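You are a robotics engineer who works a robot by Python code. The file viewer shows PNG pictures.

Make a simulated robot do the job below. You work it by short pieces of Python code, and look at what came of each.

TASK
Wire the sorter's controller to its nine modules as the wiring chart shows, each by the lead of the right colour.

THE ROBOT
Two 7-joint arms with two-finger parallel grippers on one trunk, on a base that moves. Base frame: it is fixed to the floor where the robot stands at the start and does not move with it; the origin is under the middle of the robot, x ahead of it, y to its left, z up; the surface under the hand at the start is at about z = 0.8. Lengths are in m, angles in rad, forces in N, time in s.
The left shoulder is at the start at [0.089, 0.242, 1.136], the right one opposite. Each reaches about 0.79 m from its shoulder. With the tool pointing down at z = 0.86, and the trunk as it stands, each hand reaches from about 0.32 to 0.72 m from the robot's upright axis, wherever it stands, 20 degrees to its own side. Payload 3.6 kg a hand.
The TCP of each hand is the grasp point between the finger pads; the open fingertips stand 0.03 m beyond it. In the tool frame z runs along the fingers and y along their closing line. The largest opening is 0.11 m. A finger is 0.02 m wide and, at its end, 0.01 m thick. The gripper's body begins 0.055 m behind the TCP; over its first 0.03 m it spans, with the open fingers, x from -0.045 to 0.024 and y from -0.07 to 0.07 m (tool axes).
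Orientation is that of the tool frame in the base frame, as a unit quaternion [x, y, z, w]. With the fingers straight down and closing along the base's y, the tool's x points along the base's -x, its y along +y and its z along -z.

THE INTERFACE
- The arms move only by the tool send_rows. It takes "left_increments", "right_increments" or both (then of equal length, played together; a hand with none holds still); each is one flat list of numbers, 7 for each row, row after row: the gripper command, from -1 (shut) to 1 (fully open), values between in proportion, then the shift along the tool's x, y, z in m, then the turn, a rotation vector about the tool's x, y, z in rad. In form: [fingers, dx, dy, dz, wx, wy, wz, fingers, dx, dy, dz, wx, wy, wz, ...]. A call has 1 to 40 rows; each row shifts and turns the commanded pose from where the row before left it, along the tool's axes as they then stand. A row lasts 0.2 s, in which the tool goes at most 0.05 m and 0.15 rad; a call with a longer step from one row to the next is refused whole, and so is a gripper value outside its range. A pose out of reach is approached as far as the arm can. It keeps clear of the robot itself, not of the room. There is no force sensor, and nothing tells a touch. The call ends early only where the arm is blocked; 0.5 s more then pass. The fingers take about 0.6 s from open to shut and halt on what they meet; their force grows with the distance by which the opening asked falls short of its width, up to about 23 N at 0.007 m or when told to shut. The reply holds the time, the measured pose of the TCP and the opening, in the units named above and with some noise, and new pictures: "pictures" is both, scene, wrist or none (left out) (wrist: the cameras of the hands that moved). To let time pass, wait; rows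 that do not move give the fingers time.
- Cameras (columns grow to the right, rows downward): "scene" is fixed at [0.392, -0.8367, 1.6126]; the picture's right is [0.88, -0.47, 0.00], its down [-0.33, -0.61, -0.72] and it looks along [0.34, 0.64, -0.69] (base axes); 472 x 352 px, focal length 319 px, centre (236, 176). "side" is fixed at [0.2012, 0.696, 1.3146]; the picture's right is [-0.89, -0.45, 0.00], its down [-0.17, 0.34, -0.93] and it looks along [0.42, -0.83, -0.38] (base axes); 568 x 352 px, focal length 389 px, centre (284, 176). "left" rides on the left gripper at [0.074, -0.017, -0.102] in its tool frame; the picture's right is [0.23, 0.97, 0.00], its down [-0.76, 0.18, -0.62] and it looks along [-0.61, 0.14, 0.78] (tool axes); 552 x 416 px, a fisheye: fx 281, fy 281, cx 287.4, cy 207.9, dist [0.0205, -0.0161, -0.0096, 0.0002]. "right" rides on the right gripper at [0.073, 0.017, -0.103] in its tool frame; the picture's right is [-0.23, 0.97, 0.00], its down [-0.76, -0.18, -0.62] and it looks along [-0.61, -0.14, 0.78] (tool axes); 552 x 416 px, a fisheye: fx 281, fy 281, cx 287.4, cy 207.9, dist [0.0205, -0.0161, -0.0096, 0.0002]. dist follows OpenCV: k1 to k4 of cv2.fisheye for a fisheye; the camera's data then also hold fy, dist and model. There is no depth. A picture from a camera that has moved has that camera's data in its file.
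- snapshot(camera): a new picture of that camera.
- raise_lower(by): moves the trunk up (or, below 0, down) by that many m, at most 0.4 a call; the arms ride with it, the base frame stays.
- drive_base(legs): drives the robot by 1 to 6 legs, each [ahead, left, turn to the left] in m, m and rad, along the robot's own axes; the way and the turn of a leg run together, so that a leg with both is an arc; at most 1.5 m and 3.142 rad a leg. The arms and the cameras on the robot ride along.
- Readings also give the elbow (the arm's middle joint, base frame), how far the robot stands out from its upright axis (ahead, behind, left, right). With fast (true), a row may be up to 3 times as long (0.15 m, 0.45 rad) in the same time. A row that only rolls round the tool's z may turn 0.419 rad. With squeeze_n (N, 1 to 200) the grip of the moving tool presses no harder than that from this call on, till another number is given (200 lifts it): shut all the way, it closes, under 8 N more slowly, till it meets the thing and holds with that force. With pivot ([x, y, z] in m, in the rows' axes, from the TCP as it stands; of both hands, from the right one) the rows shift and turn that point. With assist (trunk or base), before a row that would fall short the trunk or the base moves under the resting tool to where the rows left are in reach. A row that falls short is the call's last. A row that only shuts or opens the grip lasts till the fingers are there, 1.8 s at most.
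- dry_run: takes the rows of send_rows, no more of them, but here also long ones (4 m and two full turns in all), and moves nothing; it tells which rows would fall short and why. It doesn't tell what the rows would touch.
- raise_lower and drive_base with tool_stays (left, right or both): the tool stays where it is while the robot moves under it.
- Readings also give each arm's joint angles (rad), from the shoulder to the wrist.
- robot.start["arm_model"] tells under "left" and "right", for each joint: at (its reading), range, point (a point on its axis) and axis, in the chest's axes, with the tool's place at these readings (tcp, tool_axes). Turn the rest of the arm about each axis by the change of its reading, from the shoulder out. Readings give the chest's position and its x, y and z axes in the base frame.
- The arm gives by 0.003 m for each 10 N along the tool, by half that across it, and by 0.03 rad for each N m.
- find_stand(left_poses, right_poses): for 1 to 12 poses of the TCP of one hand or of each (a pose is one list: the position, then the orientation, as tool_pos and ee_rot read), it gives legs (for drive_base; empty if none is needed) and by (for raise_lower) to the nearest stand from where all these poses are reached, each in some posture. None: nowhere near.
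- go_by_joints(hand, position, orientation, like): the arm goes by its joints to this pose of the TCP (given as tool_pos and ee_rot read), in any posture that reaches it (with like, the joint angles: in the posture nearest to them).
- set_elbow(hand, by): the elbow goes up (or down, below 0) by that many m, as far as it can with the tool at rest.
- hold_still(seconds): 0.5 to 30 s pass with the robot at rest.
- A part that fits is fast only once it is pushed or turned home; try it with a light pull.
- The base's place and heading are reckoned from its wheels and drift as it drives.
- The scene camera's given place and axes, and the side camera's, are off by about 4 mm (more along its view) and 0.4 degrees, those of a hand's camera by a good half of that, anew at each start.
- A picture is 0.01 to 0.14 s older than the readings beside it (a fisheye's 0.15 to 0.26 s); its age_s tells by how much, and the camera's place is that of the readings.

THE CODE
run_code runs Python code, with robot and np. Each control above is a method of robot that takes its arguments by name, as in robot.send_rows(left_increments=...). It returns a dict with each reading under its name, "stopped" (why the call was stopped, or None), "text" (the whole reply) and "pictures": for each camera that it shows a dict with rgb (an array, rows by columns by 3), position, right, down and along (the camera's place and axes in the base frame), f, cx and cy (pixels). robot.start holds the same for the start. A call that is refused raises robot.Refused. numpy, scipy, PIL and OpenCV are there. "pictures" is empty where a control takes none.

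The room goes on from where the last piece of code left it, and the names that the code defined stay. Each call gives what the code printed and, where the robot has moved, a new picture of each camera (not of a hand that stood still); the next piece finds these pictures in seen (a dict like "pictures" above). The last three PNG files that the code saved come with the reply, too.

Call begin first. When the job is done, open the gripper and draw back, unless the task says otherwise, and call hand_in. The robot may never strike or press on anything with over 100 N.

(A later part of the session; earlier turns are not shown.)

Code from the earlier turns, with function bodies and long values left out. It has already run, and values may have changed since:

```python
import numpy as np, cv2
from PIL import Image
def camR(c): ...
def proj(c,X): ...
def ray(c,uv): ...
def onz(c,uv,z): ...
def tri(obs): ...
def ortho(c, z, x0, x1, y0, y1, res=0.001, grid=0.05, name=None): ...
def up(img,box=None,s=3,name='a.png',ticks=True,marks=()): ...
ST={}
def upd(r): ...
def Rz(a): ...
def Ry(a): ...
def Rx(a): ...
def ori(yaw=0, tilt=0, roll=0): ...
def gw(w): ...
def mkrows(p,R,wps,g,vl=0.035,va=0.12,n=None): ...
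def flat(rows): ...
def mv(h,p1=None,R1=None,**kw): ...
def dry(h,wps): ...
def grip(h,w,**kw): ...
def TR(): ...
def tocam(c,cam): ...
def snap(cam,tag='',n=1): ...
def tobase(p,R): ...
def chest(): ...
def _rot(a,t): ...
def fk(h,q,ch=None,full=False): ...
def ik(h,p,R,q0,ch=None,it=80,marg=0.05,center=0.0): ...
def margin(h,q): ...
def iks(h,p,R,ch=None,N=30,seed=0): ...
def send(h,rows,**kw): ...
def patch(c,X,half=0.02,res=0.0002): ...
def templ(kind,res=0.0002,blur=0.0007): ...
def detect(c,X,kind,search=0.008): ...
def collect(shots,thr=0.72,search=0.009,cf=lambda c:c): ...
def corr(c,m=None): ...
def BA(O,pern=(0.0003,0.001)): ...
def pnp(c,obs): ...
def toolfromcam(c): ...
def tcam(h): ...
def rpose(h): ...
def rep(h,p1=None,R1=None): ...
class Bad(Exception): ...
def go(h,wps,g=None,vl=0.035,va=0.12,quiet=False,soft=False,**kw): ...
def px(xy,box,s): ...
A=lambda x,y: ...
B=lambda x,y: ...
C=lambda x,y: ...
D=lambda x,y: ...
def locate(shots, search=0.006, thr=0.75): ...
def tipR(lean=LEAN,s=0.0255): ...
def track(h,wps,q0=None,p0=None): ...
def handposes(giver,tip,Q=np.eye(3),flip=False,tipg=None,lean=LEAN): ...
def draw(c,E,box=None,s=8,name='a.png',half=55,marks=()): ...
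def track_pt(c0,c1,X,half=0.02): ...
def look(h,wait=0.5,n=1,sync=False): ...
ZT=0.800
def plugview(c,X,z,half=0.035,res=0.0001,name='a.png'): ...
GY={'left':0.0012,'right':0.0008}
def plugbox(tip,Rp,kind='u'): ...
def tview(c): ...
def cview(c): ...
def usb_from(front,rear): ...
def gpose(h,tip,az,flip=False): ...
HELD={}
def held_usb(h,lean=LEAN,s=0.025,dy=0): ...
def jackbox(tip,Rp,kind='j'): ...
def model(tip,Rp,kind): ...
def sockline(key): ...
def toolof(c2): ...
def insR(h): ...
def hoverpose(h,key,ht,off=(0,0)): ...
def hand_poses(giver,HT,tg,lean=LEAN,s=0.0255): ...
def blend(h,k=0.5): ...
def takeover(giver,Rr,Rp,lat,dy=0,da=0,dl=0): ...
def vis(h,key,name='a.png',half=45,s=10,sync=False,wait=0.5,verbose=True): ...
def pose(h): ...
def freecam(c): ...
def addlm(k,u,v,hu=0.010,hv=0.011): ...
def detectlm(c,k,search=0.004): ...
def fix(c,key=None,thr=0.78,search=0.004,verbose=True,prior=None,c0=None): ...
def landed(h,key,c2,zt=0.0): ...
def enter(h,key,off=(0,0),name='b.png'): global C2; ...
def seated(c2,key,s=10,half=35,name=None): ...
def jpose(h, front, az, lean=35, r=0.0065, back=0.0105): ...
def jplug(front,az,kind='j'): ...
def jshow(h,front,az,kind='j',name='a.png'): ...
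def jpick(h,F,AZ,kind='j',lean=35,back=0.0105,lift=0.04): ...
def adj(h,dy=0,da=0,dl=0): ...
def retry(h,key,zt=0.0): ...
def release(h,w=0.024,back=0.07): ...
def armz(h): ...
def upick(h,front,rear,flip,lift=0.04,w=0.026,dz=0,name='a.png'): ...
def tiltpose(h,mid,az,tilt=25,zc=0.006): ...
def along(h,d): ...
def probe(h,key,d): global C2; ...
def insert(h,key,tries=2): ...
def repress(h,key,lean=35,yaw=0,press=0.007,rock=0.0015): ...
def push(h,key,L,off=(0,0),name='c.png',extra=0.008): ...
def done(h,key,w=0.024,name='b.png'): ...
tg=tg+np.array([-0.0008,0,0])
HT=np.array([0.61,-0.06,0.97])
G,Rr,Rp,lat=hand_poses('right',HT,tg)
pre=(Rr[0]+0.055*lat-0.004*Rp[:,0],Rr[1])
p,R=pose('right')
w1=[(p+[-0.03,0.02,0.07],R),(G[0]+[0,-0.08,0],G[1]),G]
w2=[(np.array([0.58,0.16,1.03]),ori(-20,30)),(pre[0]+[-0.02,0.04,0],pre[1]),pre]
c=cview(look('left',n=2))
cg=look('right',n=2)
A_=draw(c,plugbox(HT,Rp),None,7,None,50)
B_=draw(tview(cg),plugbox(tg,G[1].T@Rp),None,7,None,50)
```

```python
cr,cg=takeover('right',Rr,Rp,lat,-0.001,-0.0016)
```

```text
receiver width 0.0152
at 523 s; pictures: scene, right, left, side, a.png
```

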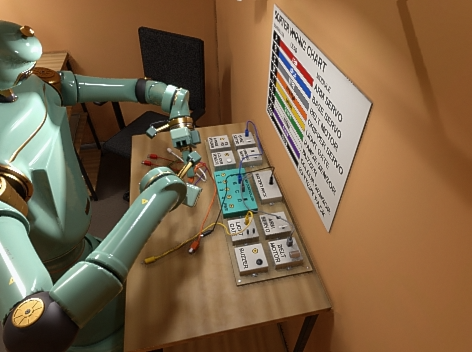

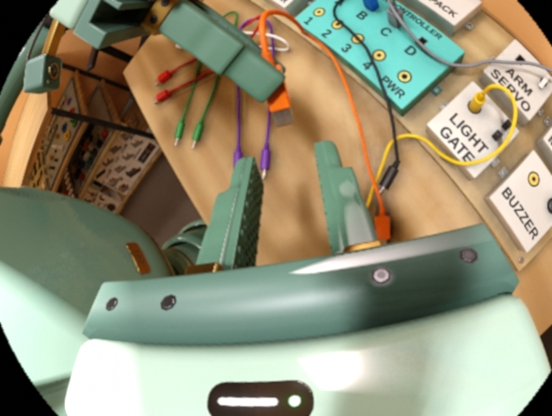

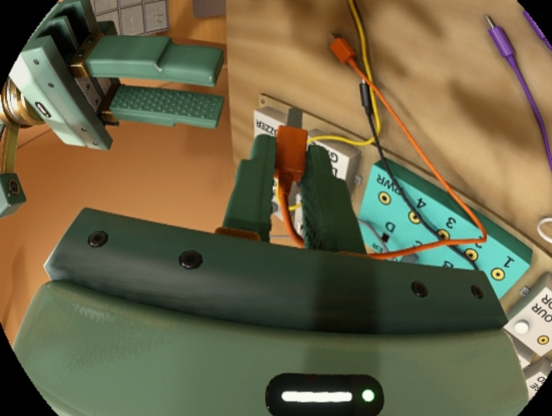

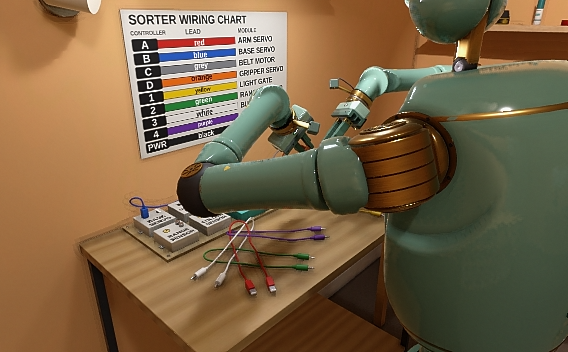

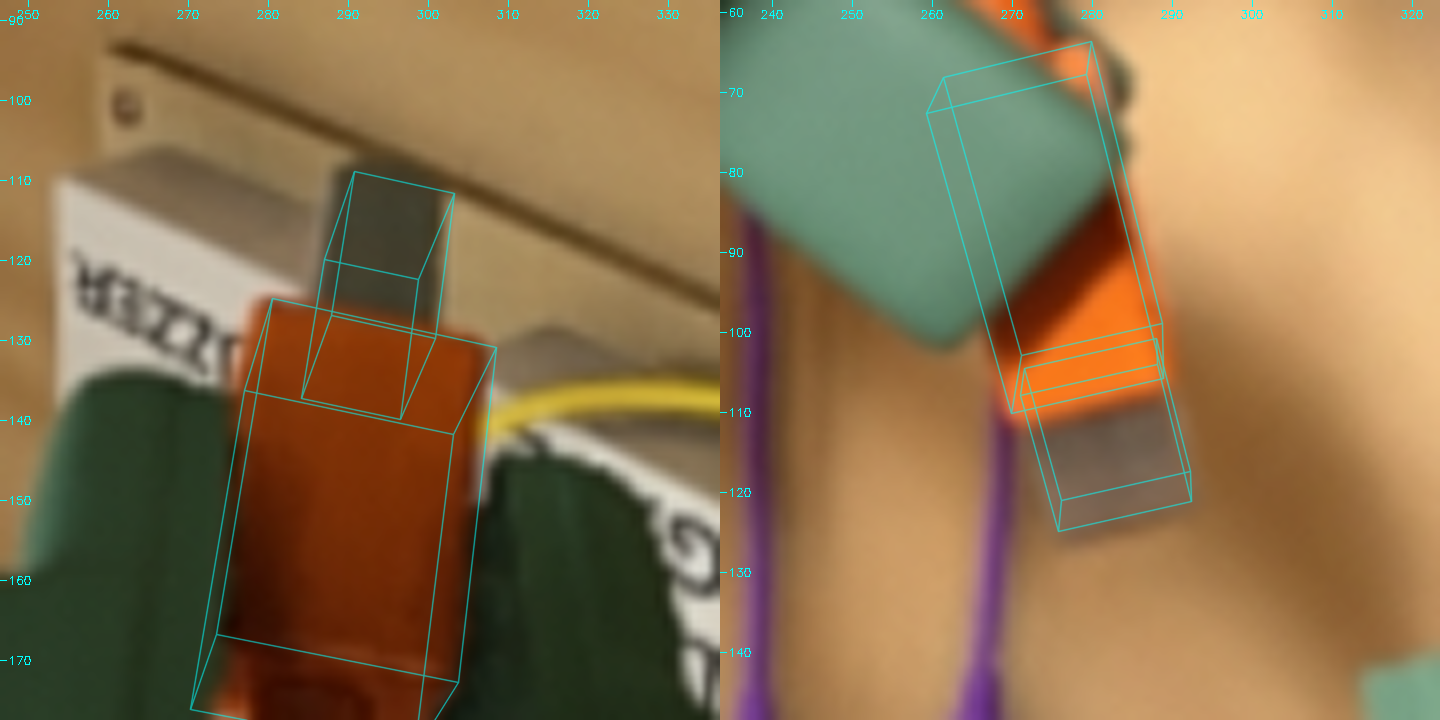

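```python
adj('left',dy=-0.0007,da=0.0007)
p,R=pose('right')
w=[(p+[0,-0.05,0.02],R),(np.array([0.56,-0.24,1.0]),ori(0,10)@Rz(180))]
print(dry('right',w))
go('right',w)
c=cview(look('right',n=2))
ortho(c,ZT+0.008,0.44,0.76,-0.30,0.02,0.0003,grid=0.02,name='a.png')
c=cview(look('left',n=2))
up(c,(310,10,410,120),8,'b.png')
```

```text
every row is in reach
right p=[ 0.5593 -0.2394  1.0022] w=0.0297 q=[ 2.13  1.16 -1.82  2.25 -2.1   1.76  0.53] err mm=[-0.7  0.6  2.2] deg=[ 0.  -0.1 -0.2]
at 527 s; pictures: scene, right, side, a.png, b.png
```

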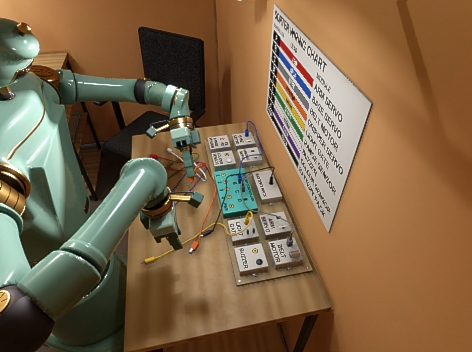

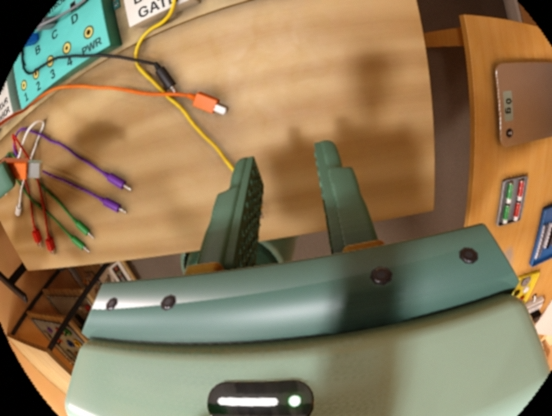

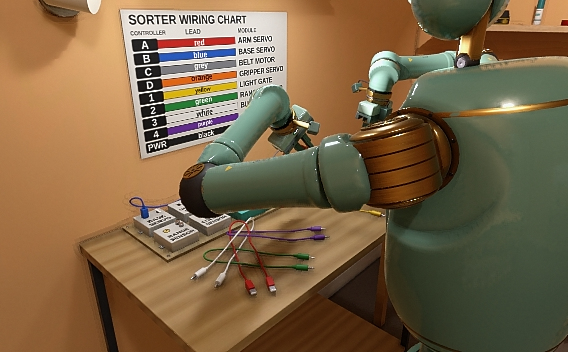

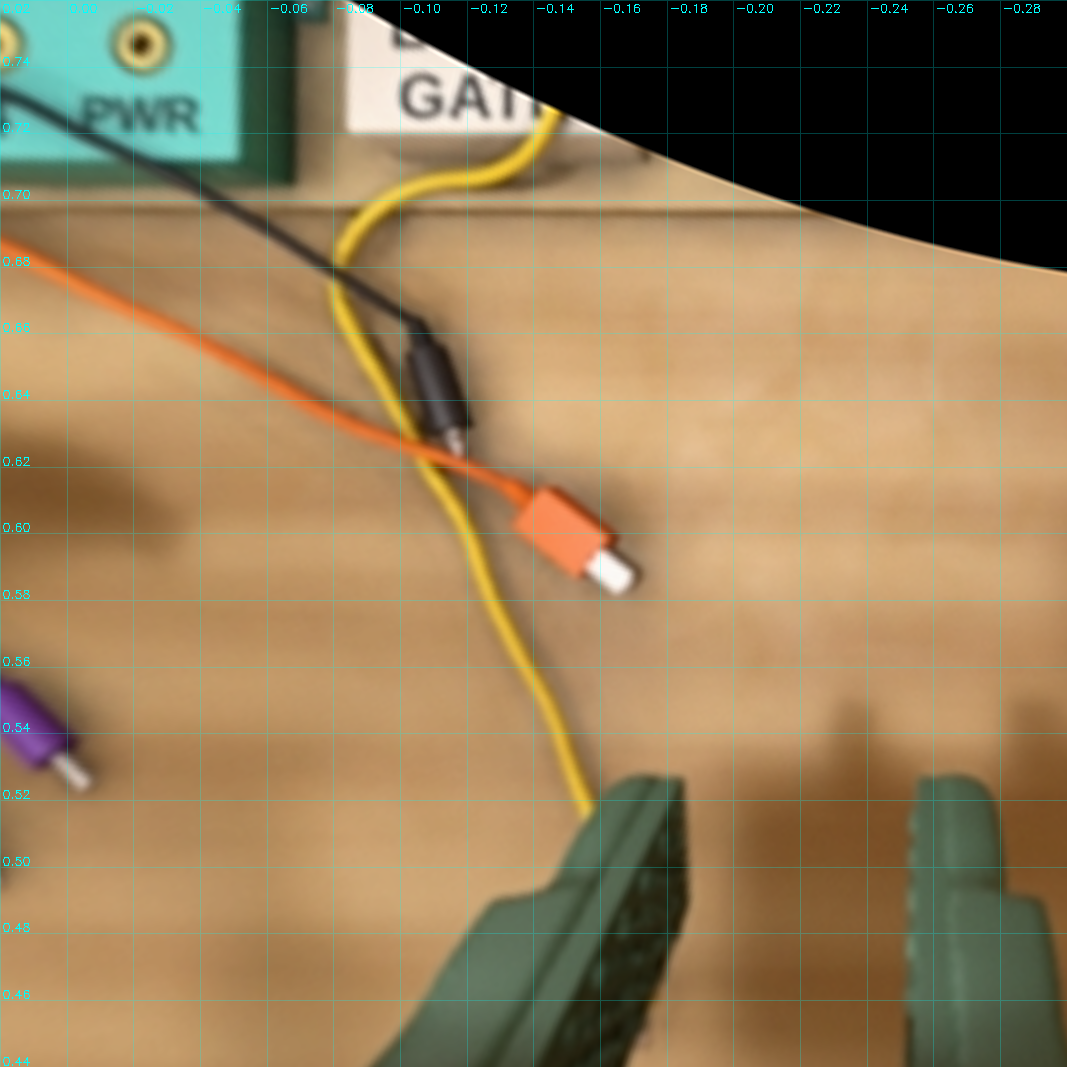

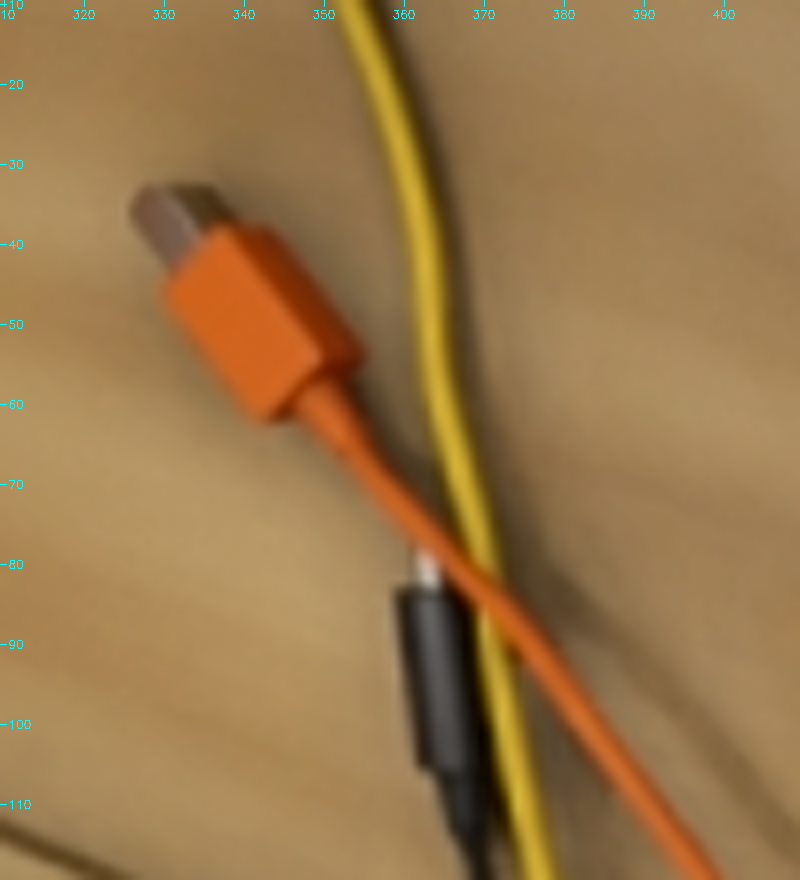

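```python
go('right',[(np.array([0.54,-0.33,1.02]),ori(0,10)@Rz(180))],quiet=True)
hp=hoverpose('left','D',0.04,(-0.03,0))
p,R=pose('left')
w=[(np.array([0.64,-0.03,1.01]),ori(-5,35)),hp]
print(dry('left',w))
go('left',w)
d,c2=vis('left','D',half=90,s=5,sync=True)
```

```text
every row is in reach
left p=[ 0.7384 -0.0271  0.9298] w=0.0151 q=[ 1.64 -0.02 -1.59  1.31  1.35 -1.65  1.89] err mm=[ 0.3 -0.2  1. ] deg=[-0.1 -0.2 -0.1]
  pnp n=14 rms 0.09 rot [ 1. -7. -2.] | tip [-29.2  -1.1  39.6] cmd [-30.   0.  40.] read [-30.7  -0.5  38.7] w 0.0151
at 532 s; pictures: scene, right, left, side, a.png
```

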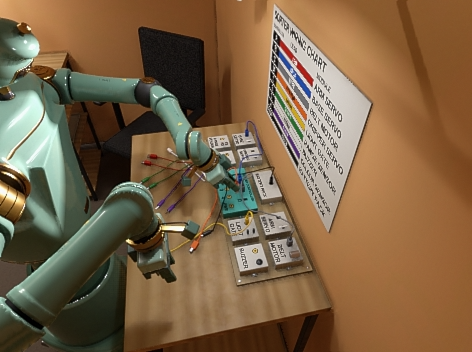

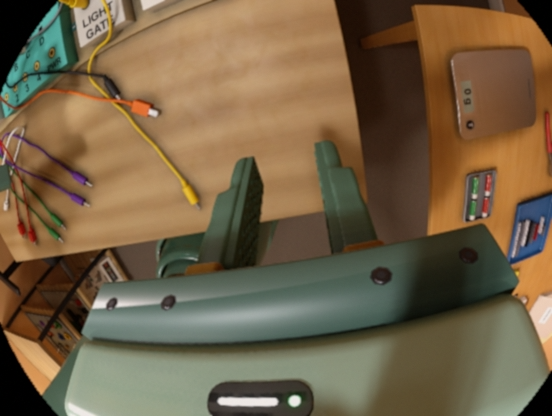

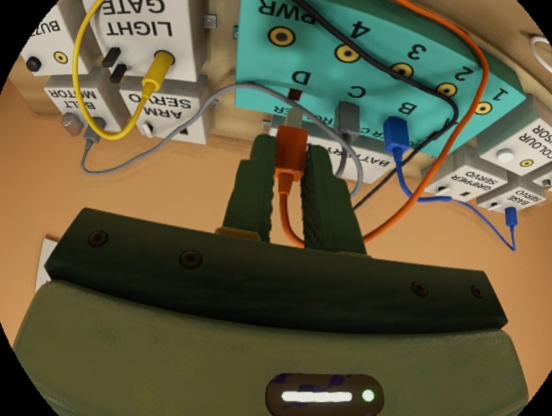

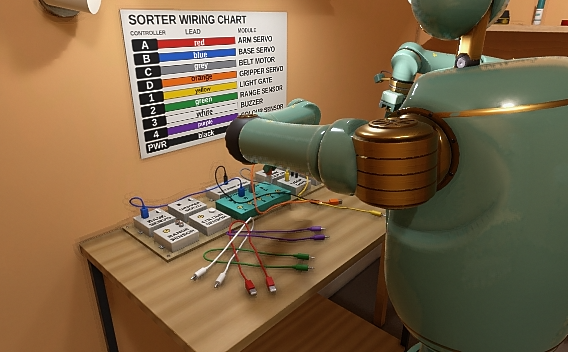

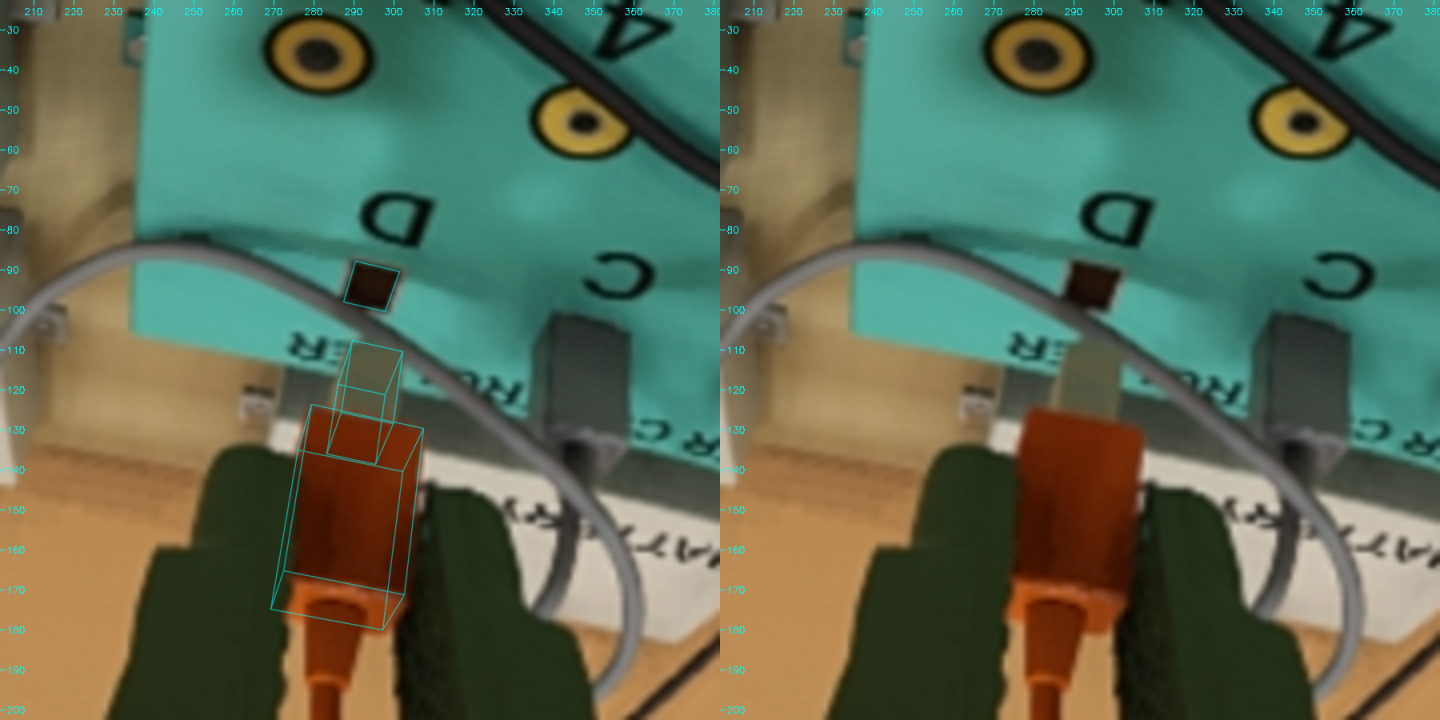

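```python
go('left',[hoverpose('left','D',0.006,(-0.03,0)),hoverpose('left','D',0.005,(0,0))],vl=0.008)
d,c2=vis('left','D',half=60,s=8,sync=True)
```

```text
left p=[ 0.7667 -0.0244  0.8936] w=0.0151 q=[ 1.57 -0.06 -1.6   1.12  1.25 -1.51  1.74] err mm=[-1.3  2.5 -0.2] deg=[-0.2 -0.1 -0.3]
  pnp n=11 rms 0.12 rot [-1. -3.  5.] | tip [-0.   2.   4.3] cmd [0. 0. 5.] read [-1.   1.9  4.1] w 0.0151
at 535 s; pictures: scene, left, side, a.png
```

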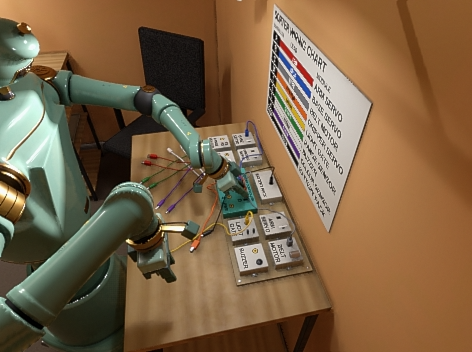

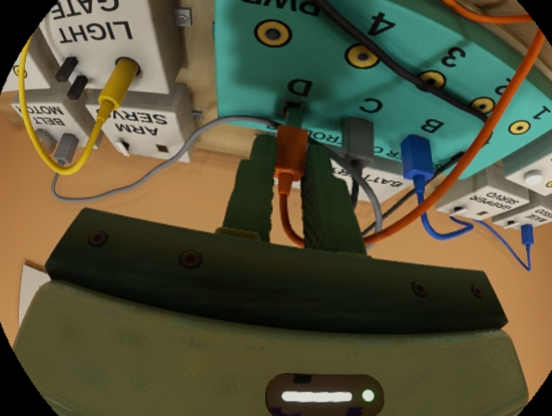

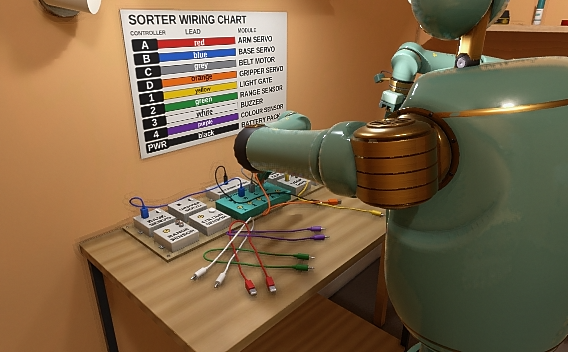

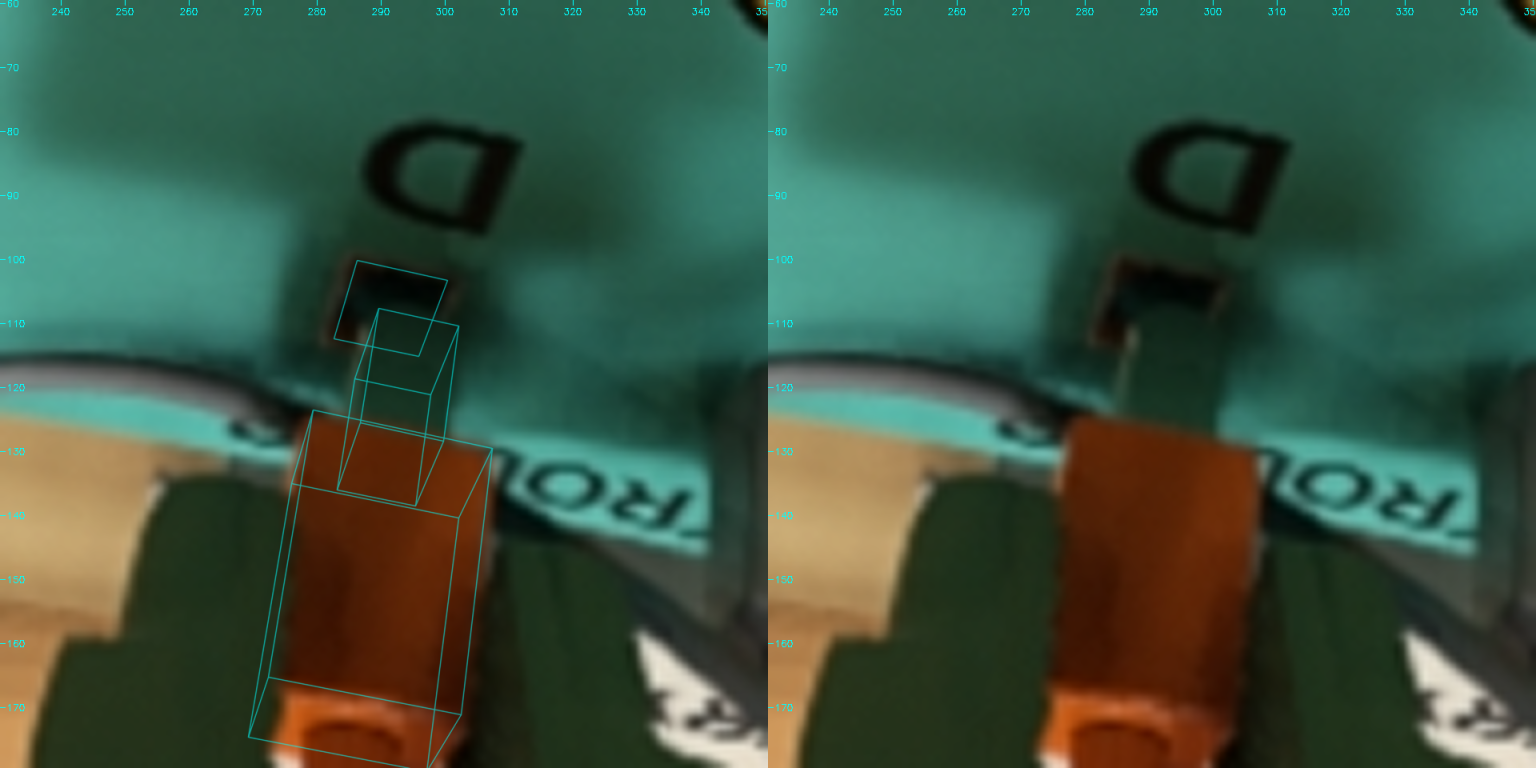

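```python
adj('left',da=-0.0005)
ok=insert('left','D'); print(ok)
```

```text
pnp n=11 rms 0.12 rot [-1. -5.  5.] | tip [-0.2 -0.6  4. ] cmd [0. 0. 4.] read [-2.8  0.3  3.6] w 0.0151
  pnp n=11 rms 0.09 rot [ 1.  1. -5.] | tip [ 0.1 -1.   3.4] cmd [0. 0. 3.] read [ 0.8 -1.5  3.8] w 0.0151
  pnp n=11 rms 0.15 rot [-3. -1. -7.] | tip [ 0.3  0.3 -2.8] cmd [ 0.   0.  -4.5] read [-1.9 -0.5 -2.8] w 0.0151
  pnp n=8 rms 0.15 rot [-3.  1. -7.] | tip [ 0.6  0.3 -5.3] cmd [ 0.  0. -7.] read [-0.3 -0.9 -5.6] w 0.0151
  pnp n=10 rms 0.13 rot [-5. -1. -7.] | tip [ 0.6  0.3 -5.9] cmd [ 0.  0. -9.] read [-0.7  0.3 -6.1] w 0.0151
  pnp n=12 rms 0.16 rot [-7. -1. -3.] | tip [ 0.5  0.1 -7.6] cmd [  0.4   0.2 -13. ] read [-0.2 -0.  -7.9] w 0.0151
  pnp n=12 rms 0.16 rot [-8. -2. -4.] | tip [  0.4   0.1 -11.9] cmd [  0.3   0.1 -17. ] read [ -1.4  -0.3 -11.7] w 0.0151
  pnp n=12 rms 0.18 rot [-10.  -1.  -4.] | tip [  0.5  -0.1 -12.1] cmd [  0.3   0.  -20. ] read [ -1.3  -0.4 -11.8] w 0.0151
  pnp n=12 rms 0.16 rot [11.  1. -2.] | tip [  0.4  -0.  -12.1] cmd [  0.3  -0.  -10.5] read [ -1.2  -0.8 -12.7] w 0.0151
  pnp n=12 rms 0.15 rot [-11.  -2.  -5.] | tip [  0.5  -0.  -12.1] cmd [  0.3  -0.  -20.1] read [ -0.6   0.1 -12.2] w 0.0151
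pushed to -12.1, light pull -12.1, pressed again -12.1, corrected depth -11.7
True
at 551 s; pictures: scene, left, side, b.png, c.png
```

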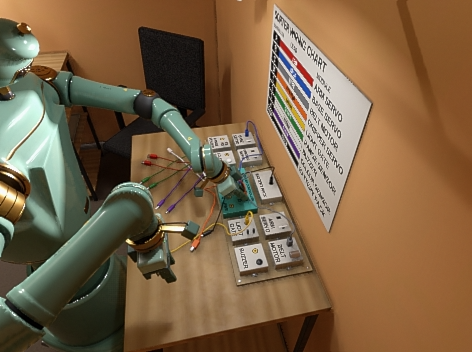

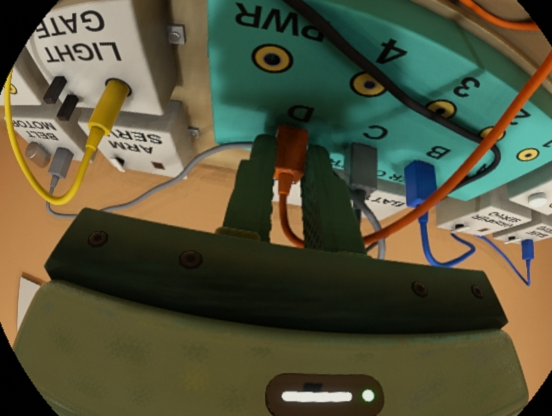

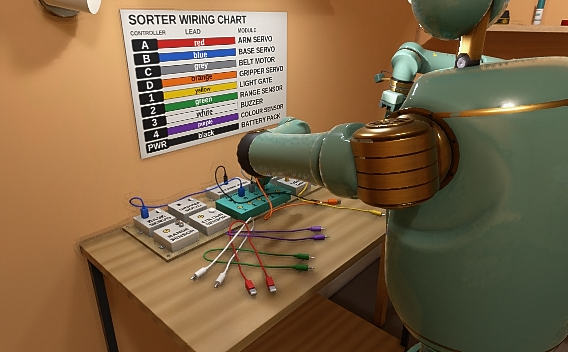

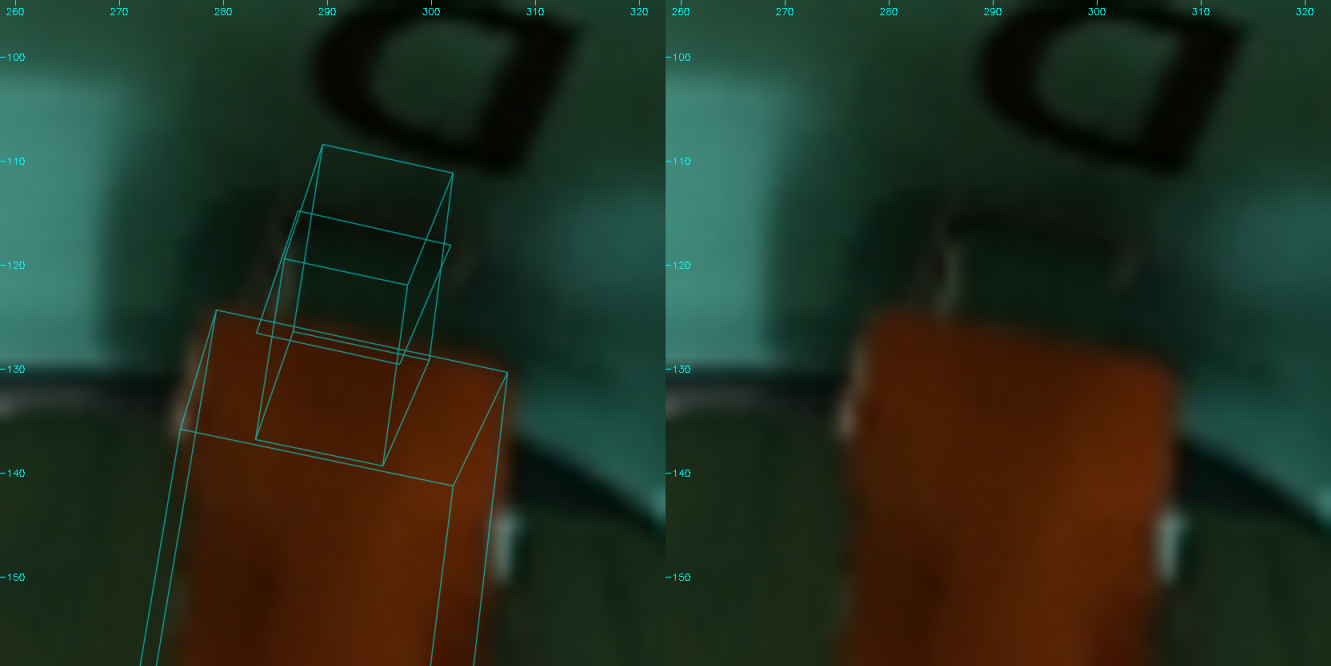

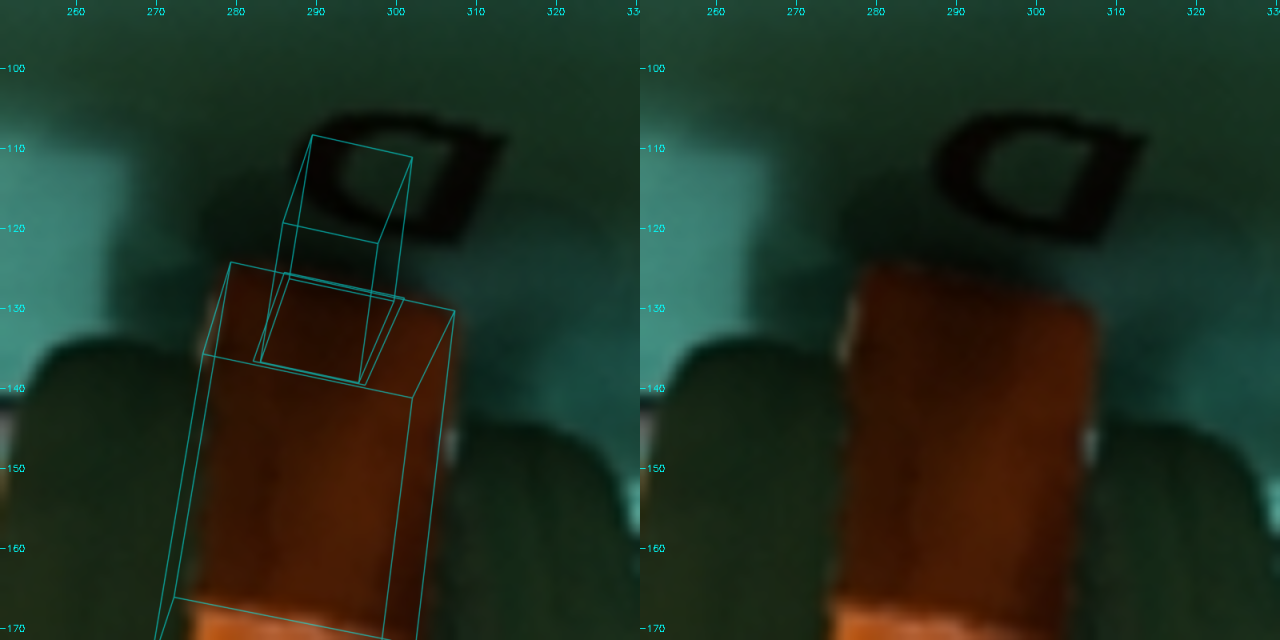

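```python
c2=done('left','D')
print(pose('left')[0])
```

```text
pnp n=14 rms 0.09 rot [-0.  1.  4.] |[ 0.7009 -0.0263  0.9341]
at 554 s; pictures: scene, left, side, b.png
```

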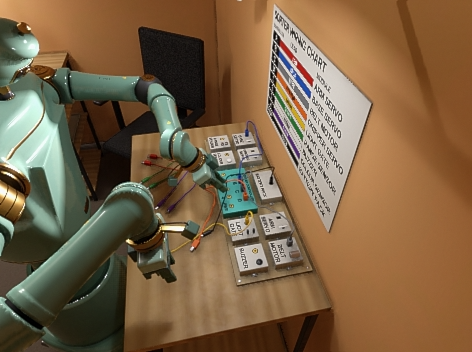

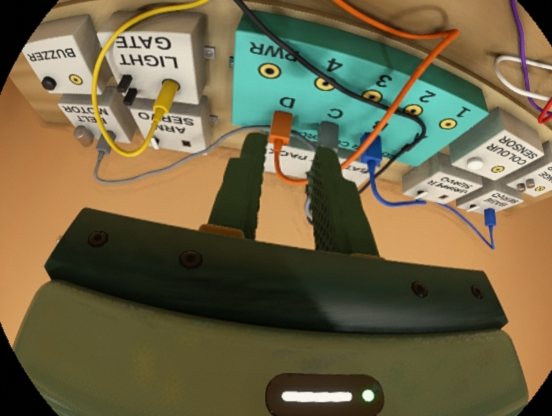

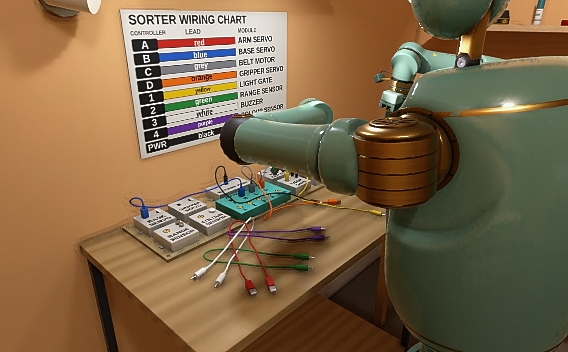

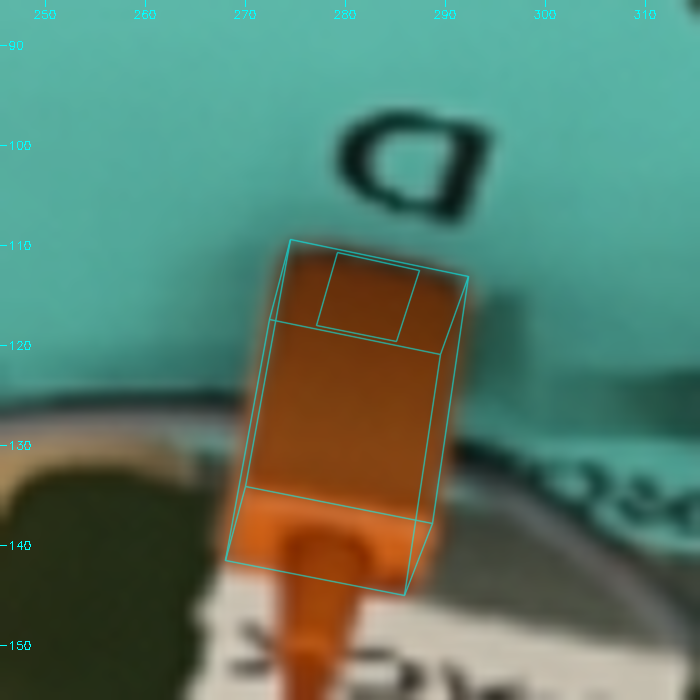

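```python
def lpose(mid,az,tilt=15,zc=0.006,h='left'):
    R=ori(az+180,-tilt); return np.r_[mid,ZT+zc]-R@np.array([0,GY[h],0.03]),R
p1,R1=lpose((0.6005,-0.149),233)
p,R=pose('left')
w=[(p+[-0.04,0,0.04],R),(np.array([0.62,-0.08,0.97]),ori(25,5)),(p1+[0,0,0.05],R1)]
print(dry('left',w))
print(pose('right')[0])
grip('left',0.032)
go('left',w); blend('left')
c=cview(look('left',n=2)); plugview(c,(0.60,-0.15),ZT+0.012)
```

```text
every row is in reach
[ 0.54 -0.33  1.02]
left p=[ 0.6053 -0.1424  0.8854] w=0.0319 q=[ 1.56 -0.32 -1.5   0.88  2.08 -1.7   2.63] err mm=[-0.8  1.2  0.4] deg=[0.  0.4 0.3]
  blend left [-1.   1.   0.1] [0.  1.5 4.2]
at 558 s; pictures: scene, left, side, a.png
```

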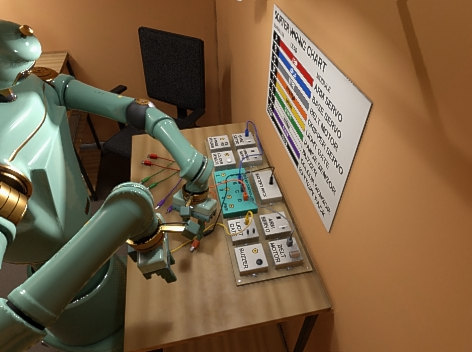

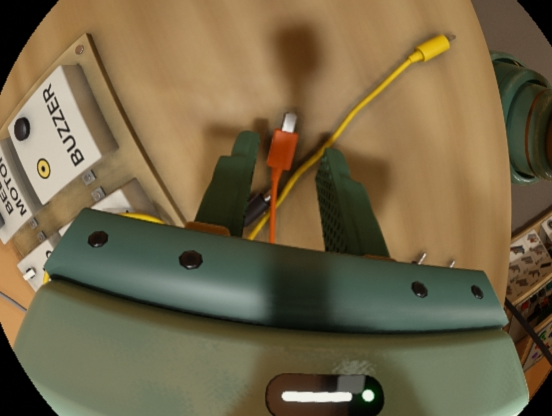

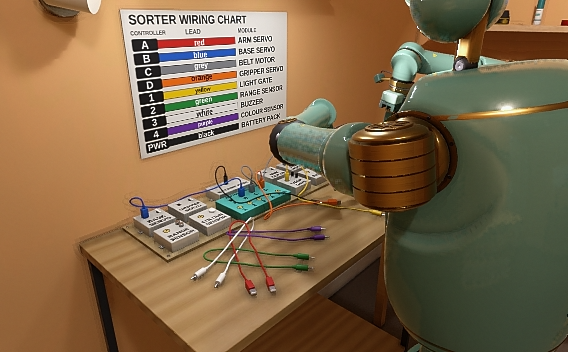

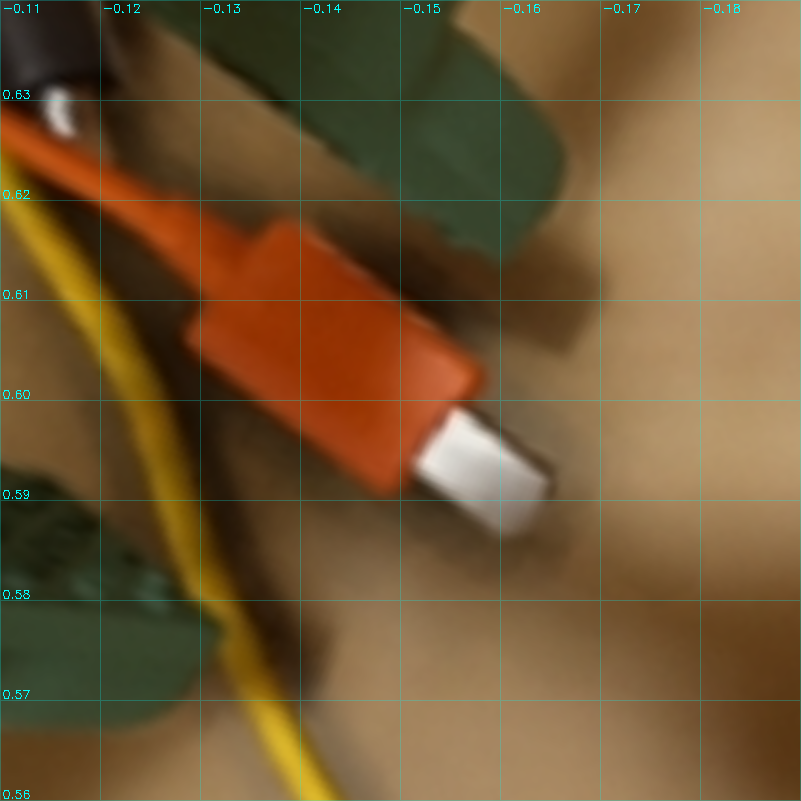

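```python
p1,R1=lpose((0.6010,-0.1475),231.6,zc=0.0072)
grip('left',0.024); go('left',[(p1+[0,0,0.015],R1),(p1,R1)],vl=0.01)
grip('left',0); print(ST['left_width'])
assert 0.013<ST['left_width']<0.017
p2,R2=lpose((0.515,-0.075),200,zc=0.0076)
w=[(p1+[0,0,0.03],R1),(p2+[0,0,0.03],R2)]
print(dry('left',w+[(p2,R2)]))
go('left',w,vl=0.02); blend('left'); go('left',[(p2,R2)],vl=0.008)
grip('left',0.03); go('left',[(p2+[0,0,0.04],R2)],vl=0.015)
c=cview(look('left',n=2)); plugview(c,(0.515,-0.075),ZT+0.012)
```

```text
left p=[ 0.6061 -0.1417  0.8367] w=0.0241 q=[ 1.47 -0.35 -1.52  0.78  2.   -1.63  2.5 ] err mm=[-0.7  0.4  0.5] deg=[0.  0.4 0. ]
0.015
every row is in reach
left p=[ 0.5235 -0.0739  0.8665] w=0.0150 q=[ 1.49 -0.07 -1.54  1.43  2.12 -1.82  2.41] err mm=[ 0.8 -0.4 -0.1] deg=[-0.1  0.  -0.3]
  blend left [0.4 0.3 2.3] [-1.1 -0.  -0.9]
left p=[ 0.5231 -0.0729  0.837 ] w=0.0150 q=[ 1.43 -0.07 -1.57  1.4   2.05 -1.78  2.37] err mm=[0.4 0.6 0.4] deg=[-0.1  0.  -0.1]
left p=[ 0.5216 -0.0728  0.8762] w=0.0299 q=[ 1.52 -0.06 -1.55  1.45  2.15 -1.82  2.43] err mm=[-1.1  0.7 -0.4] deg=[-0.1  0.  -0.1]
at 568 s; pictures: scene, left, side, a.png
```

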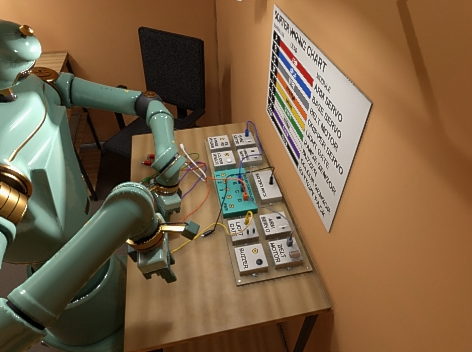

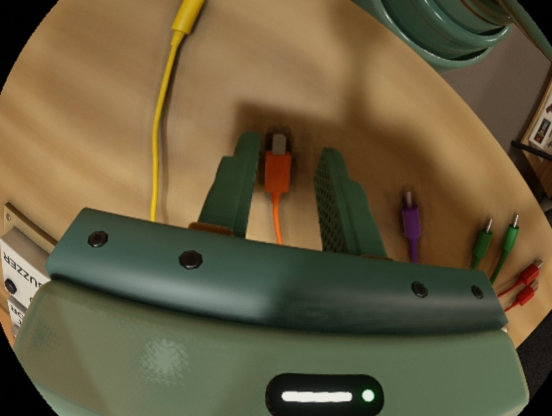

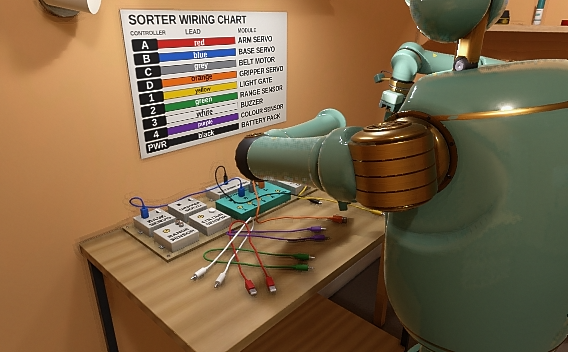

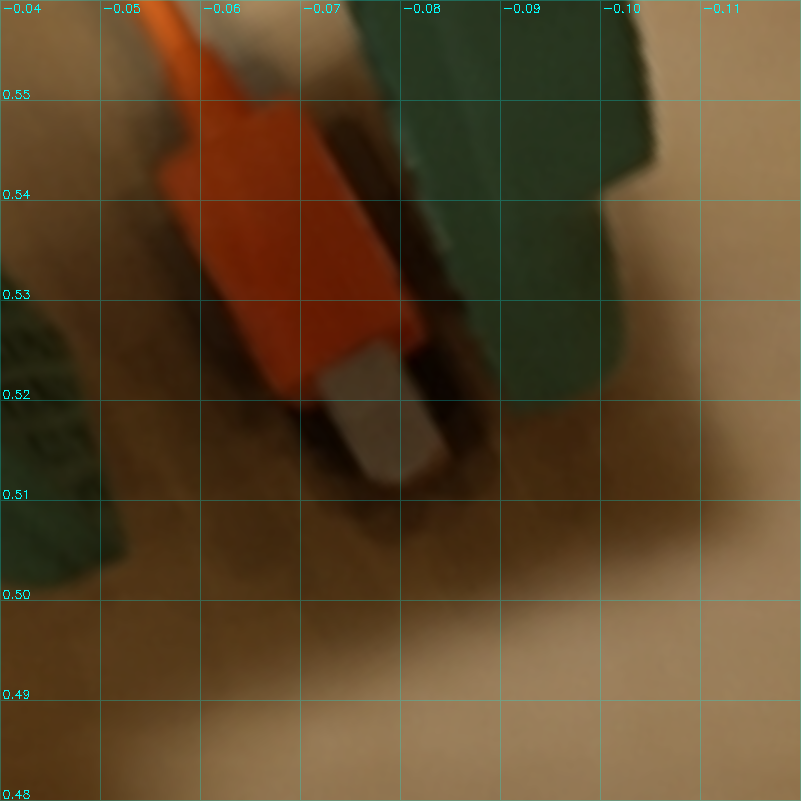

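```python
def wplug(F,AZ):
    a=np.array([np.cos(np.radians(AZ)),np.sin(np.radians(AZ)),0]); w=np.array([0,0,1.])
    return np.r_[F,ZT+0.006]+0.012*a,np.array([a,w,np.cross(a,w)]).T
F=(0.5245,-0.0752); AZ=209.6
p,R=jpose('left',F,AZ,r=0.006,back=0.0125)
pc,Rc=pose('left')
w=[(p+[0,0,0.06],ori(25,-35)),(p+[0,0,0.03],R)]
print(dry('left',w+[(p,R)]))
go('left',w); blend('left'); go('left',[w[-1]],quiet=True)
c=cview(look('left',n=2)); tip,Rp=wplug(F,AZ)
A_=draw(c,plugbox(tip,Rp),None,8,None,50); B_=plugview(c,(0.535,-0.07),ZT+0.012,name=None)
Image.fromarray(np.hstack([A_[:800],B_[:800]])).save('a.png')
```

```text
every row is in reach
left p=[ 0.5546 -0.0613  0.8561] w=0.0299 q=[ 1.3  -0.05 -1.34  0.94  2.65 -1.96  2.09] err mm=[-0.6 -2.2 -0.5] deg=[-0.2  0.3 -0. ]
  blend left [-1.8 -1.5 -1. ] [-0.1  1.6  0.5]
at 571 s; pictures: scene, left, side, a.png
```

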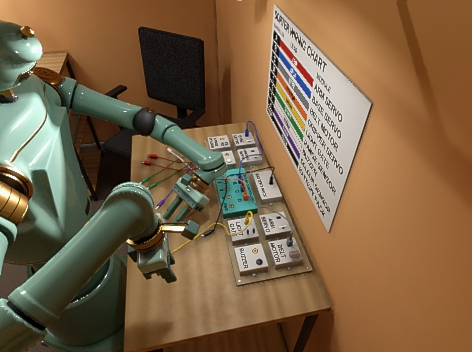

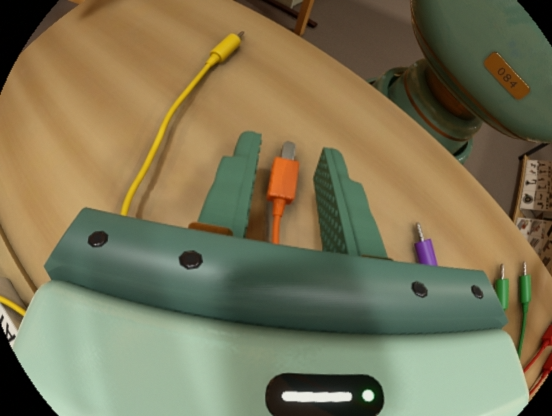

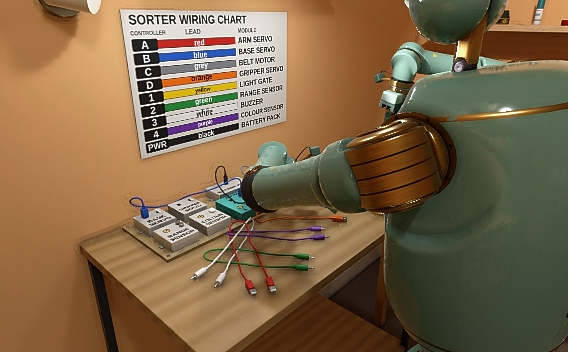

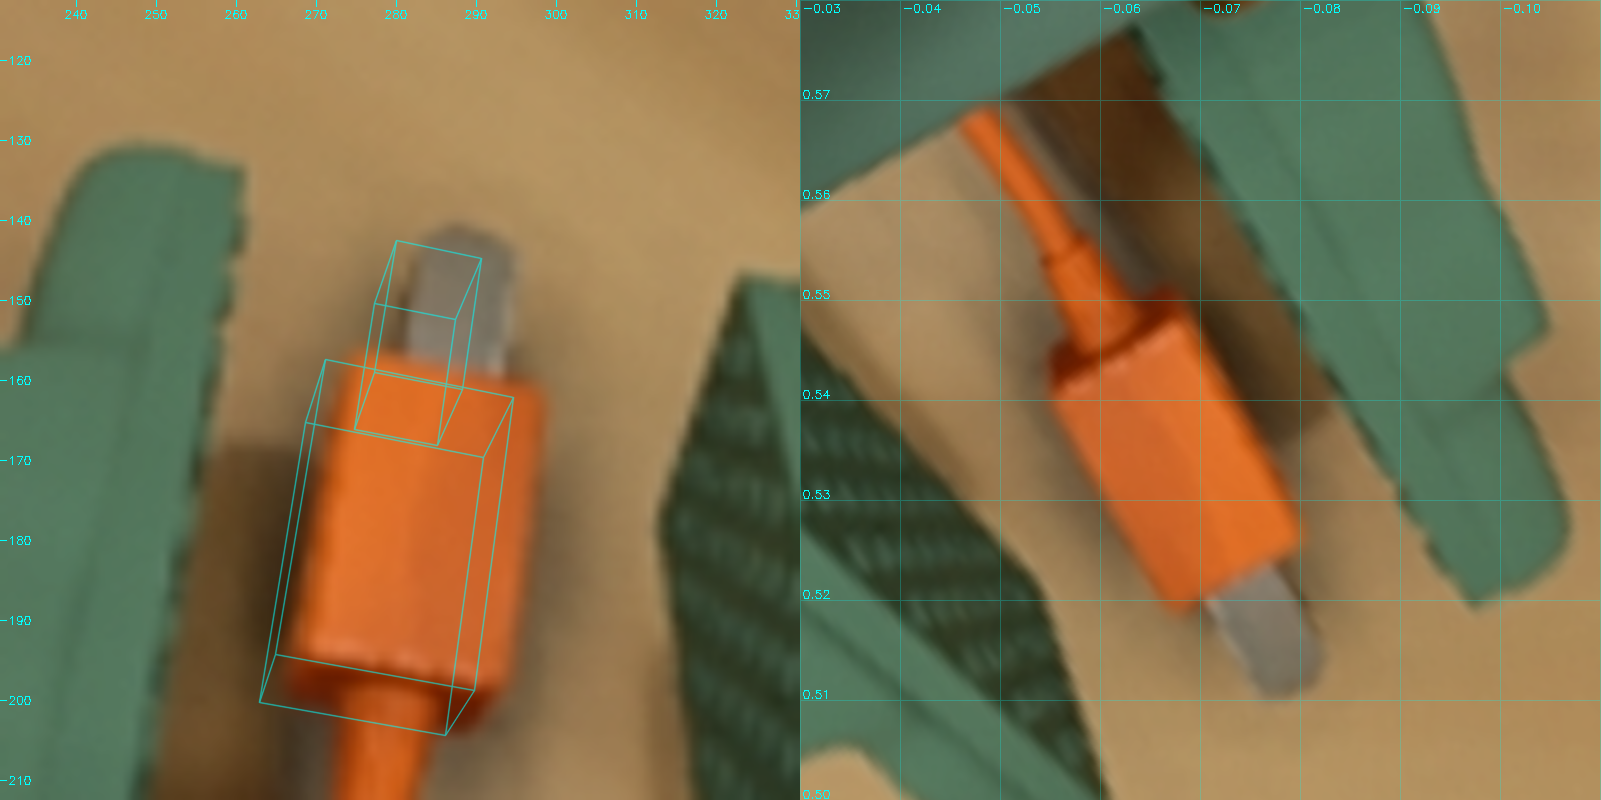

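```python
def wpick(h,F,AZ,lean=35,back=0.0125,lift=0.04):
    p,R=jpose(h,F,AZ,lean,0.006,back); tip,Rp=wplug(F,AZ)
    go(h,[(p+[0,0,0.012],R),(p,R)],vl=0.008,quiet=True); c=look(h); print('at pick',np.round((c['tp']-p)*1000,1),np.round((c['rp']-p)*1000,1))
    A_=draw(cview(c),plugbox(tip,Rp),None,7,None,50)
    grip(h,0); print('width',ST[h+'_width'])
    if not 0.0135<ST[h+'_width']<0.017:
        Image.fromarray(A_).save('a.png'); raise Bad('width')
    HELD[h]=dict(tip=R.T@(tip-p),Rp=R.T@Rp,kind='u',lean=lean)
    go(h,[(p+[0,0,lift],R)],vl=0.01,quiet=True); c=look(h,n=2); H=HELD[h]
    B_=draw(tview(c),plugbox(H['tip'],H['Rp']),None,7,None,50); Image.fromarray(np.hstack([A_,B_])).save('a.png'); print(H['tip'],ST[h+'_width']); return c
c=wpick('left',(0.5227,-0.0735),209.3)
```

```text
at pick [ 0.  -0.3  0.8] [1.  0.5 1.6]
width 0.015
[0.0099 0.0012 0.0501] 0.015
at 575 s; pictures: scene, left, side, a.png
```

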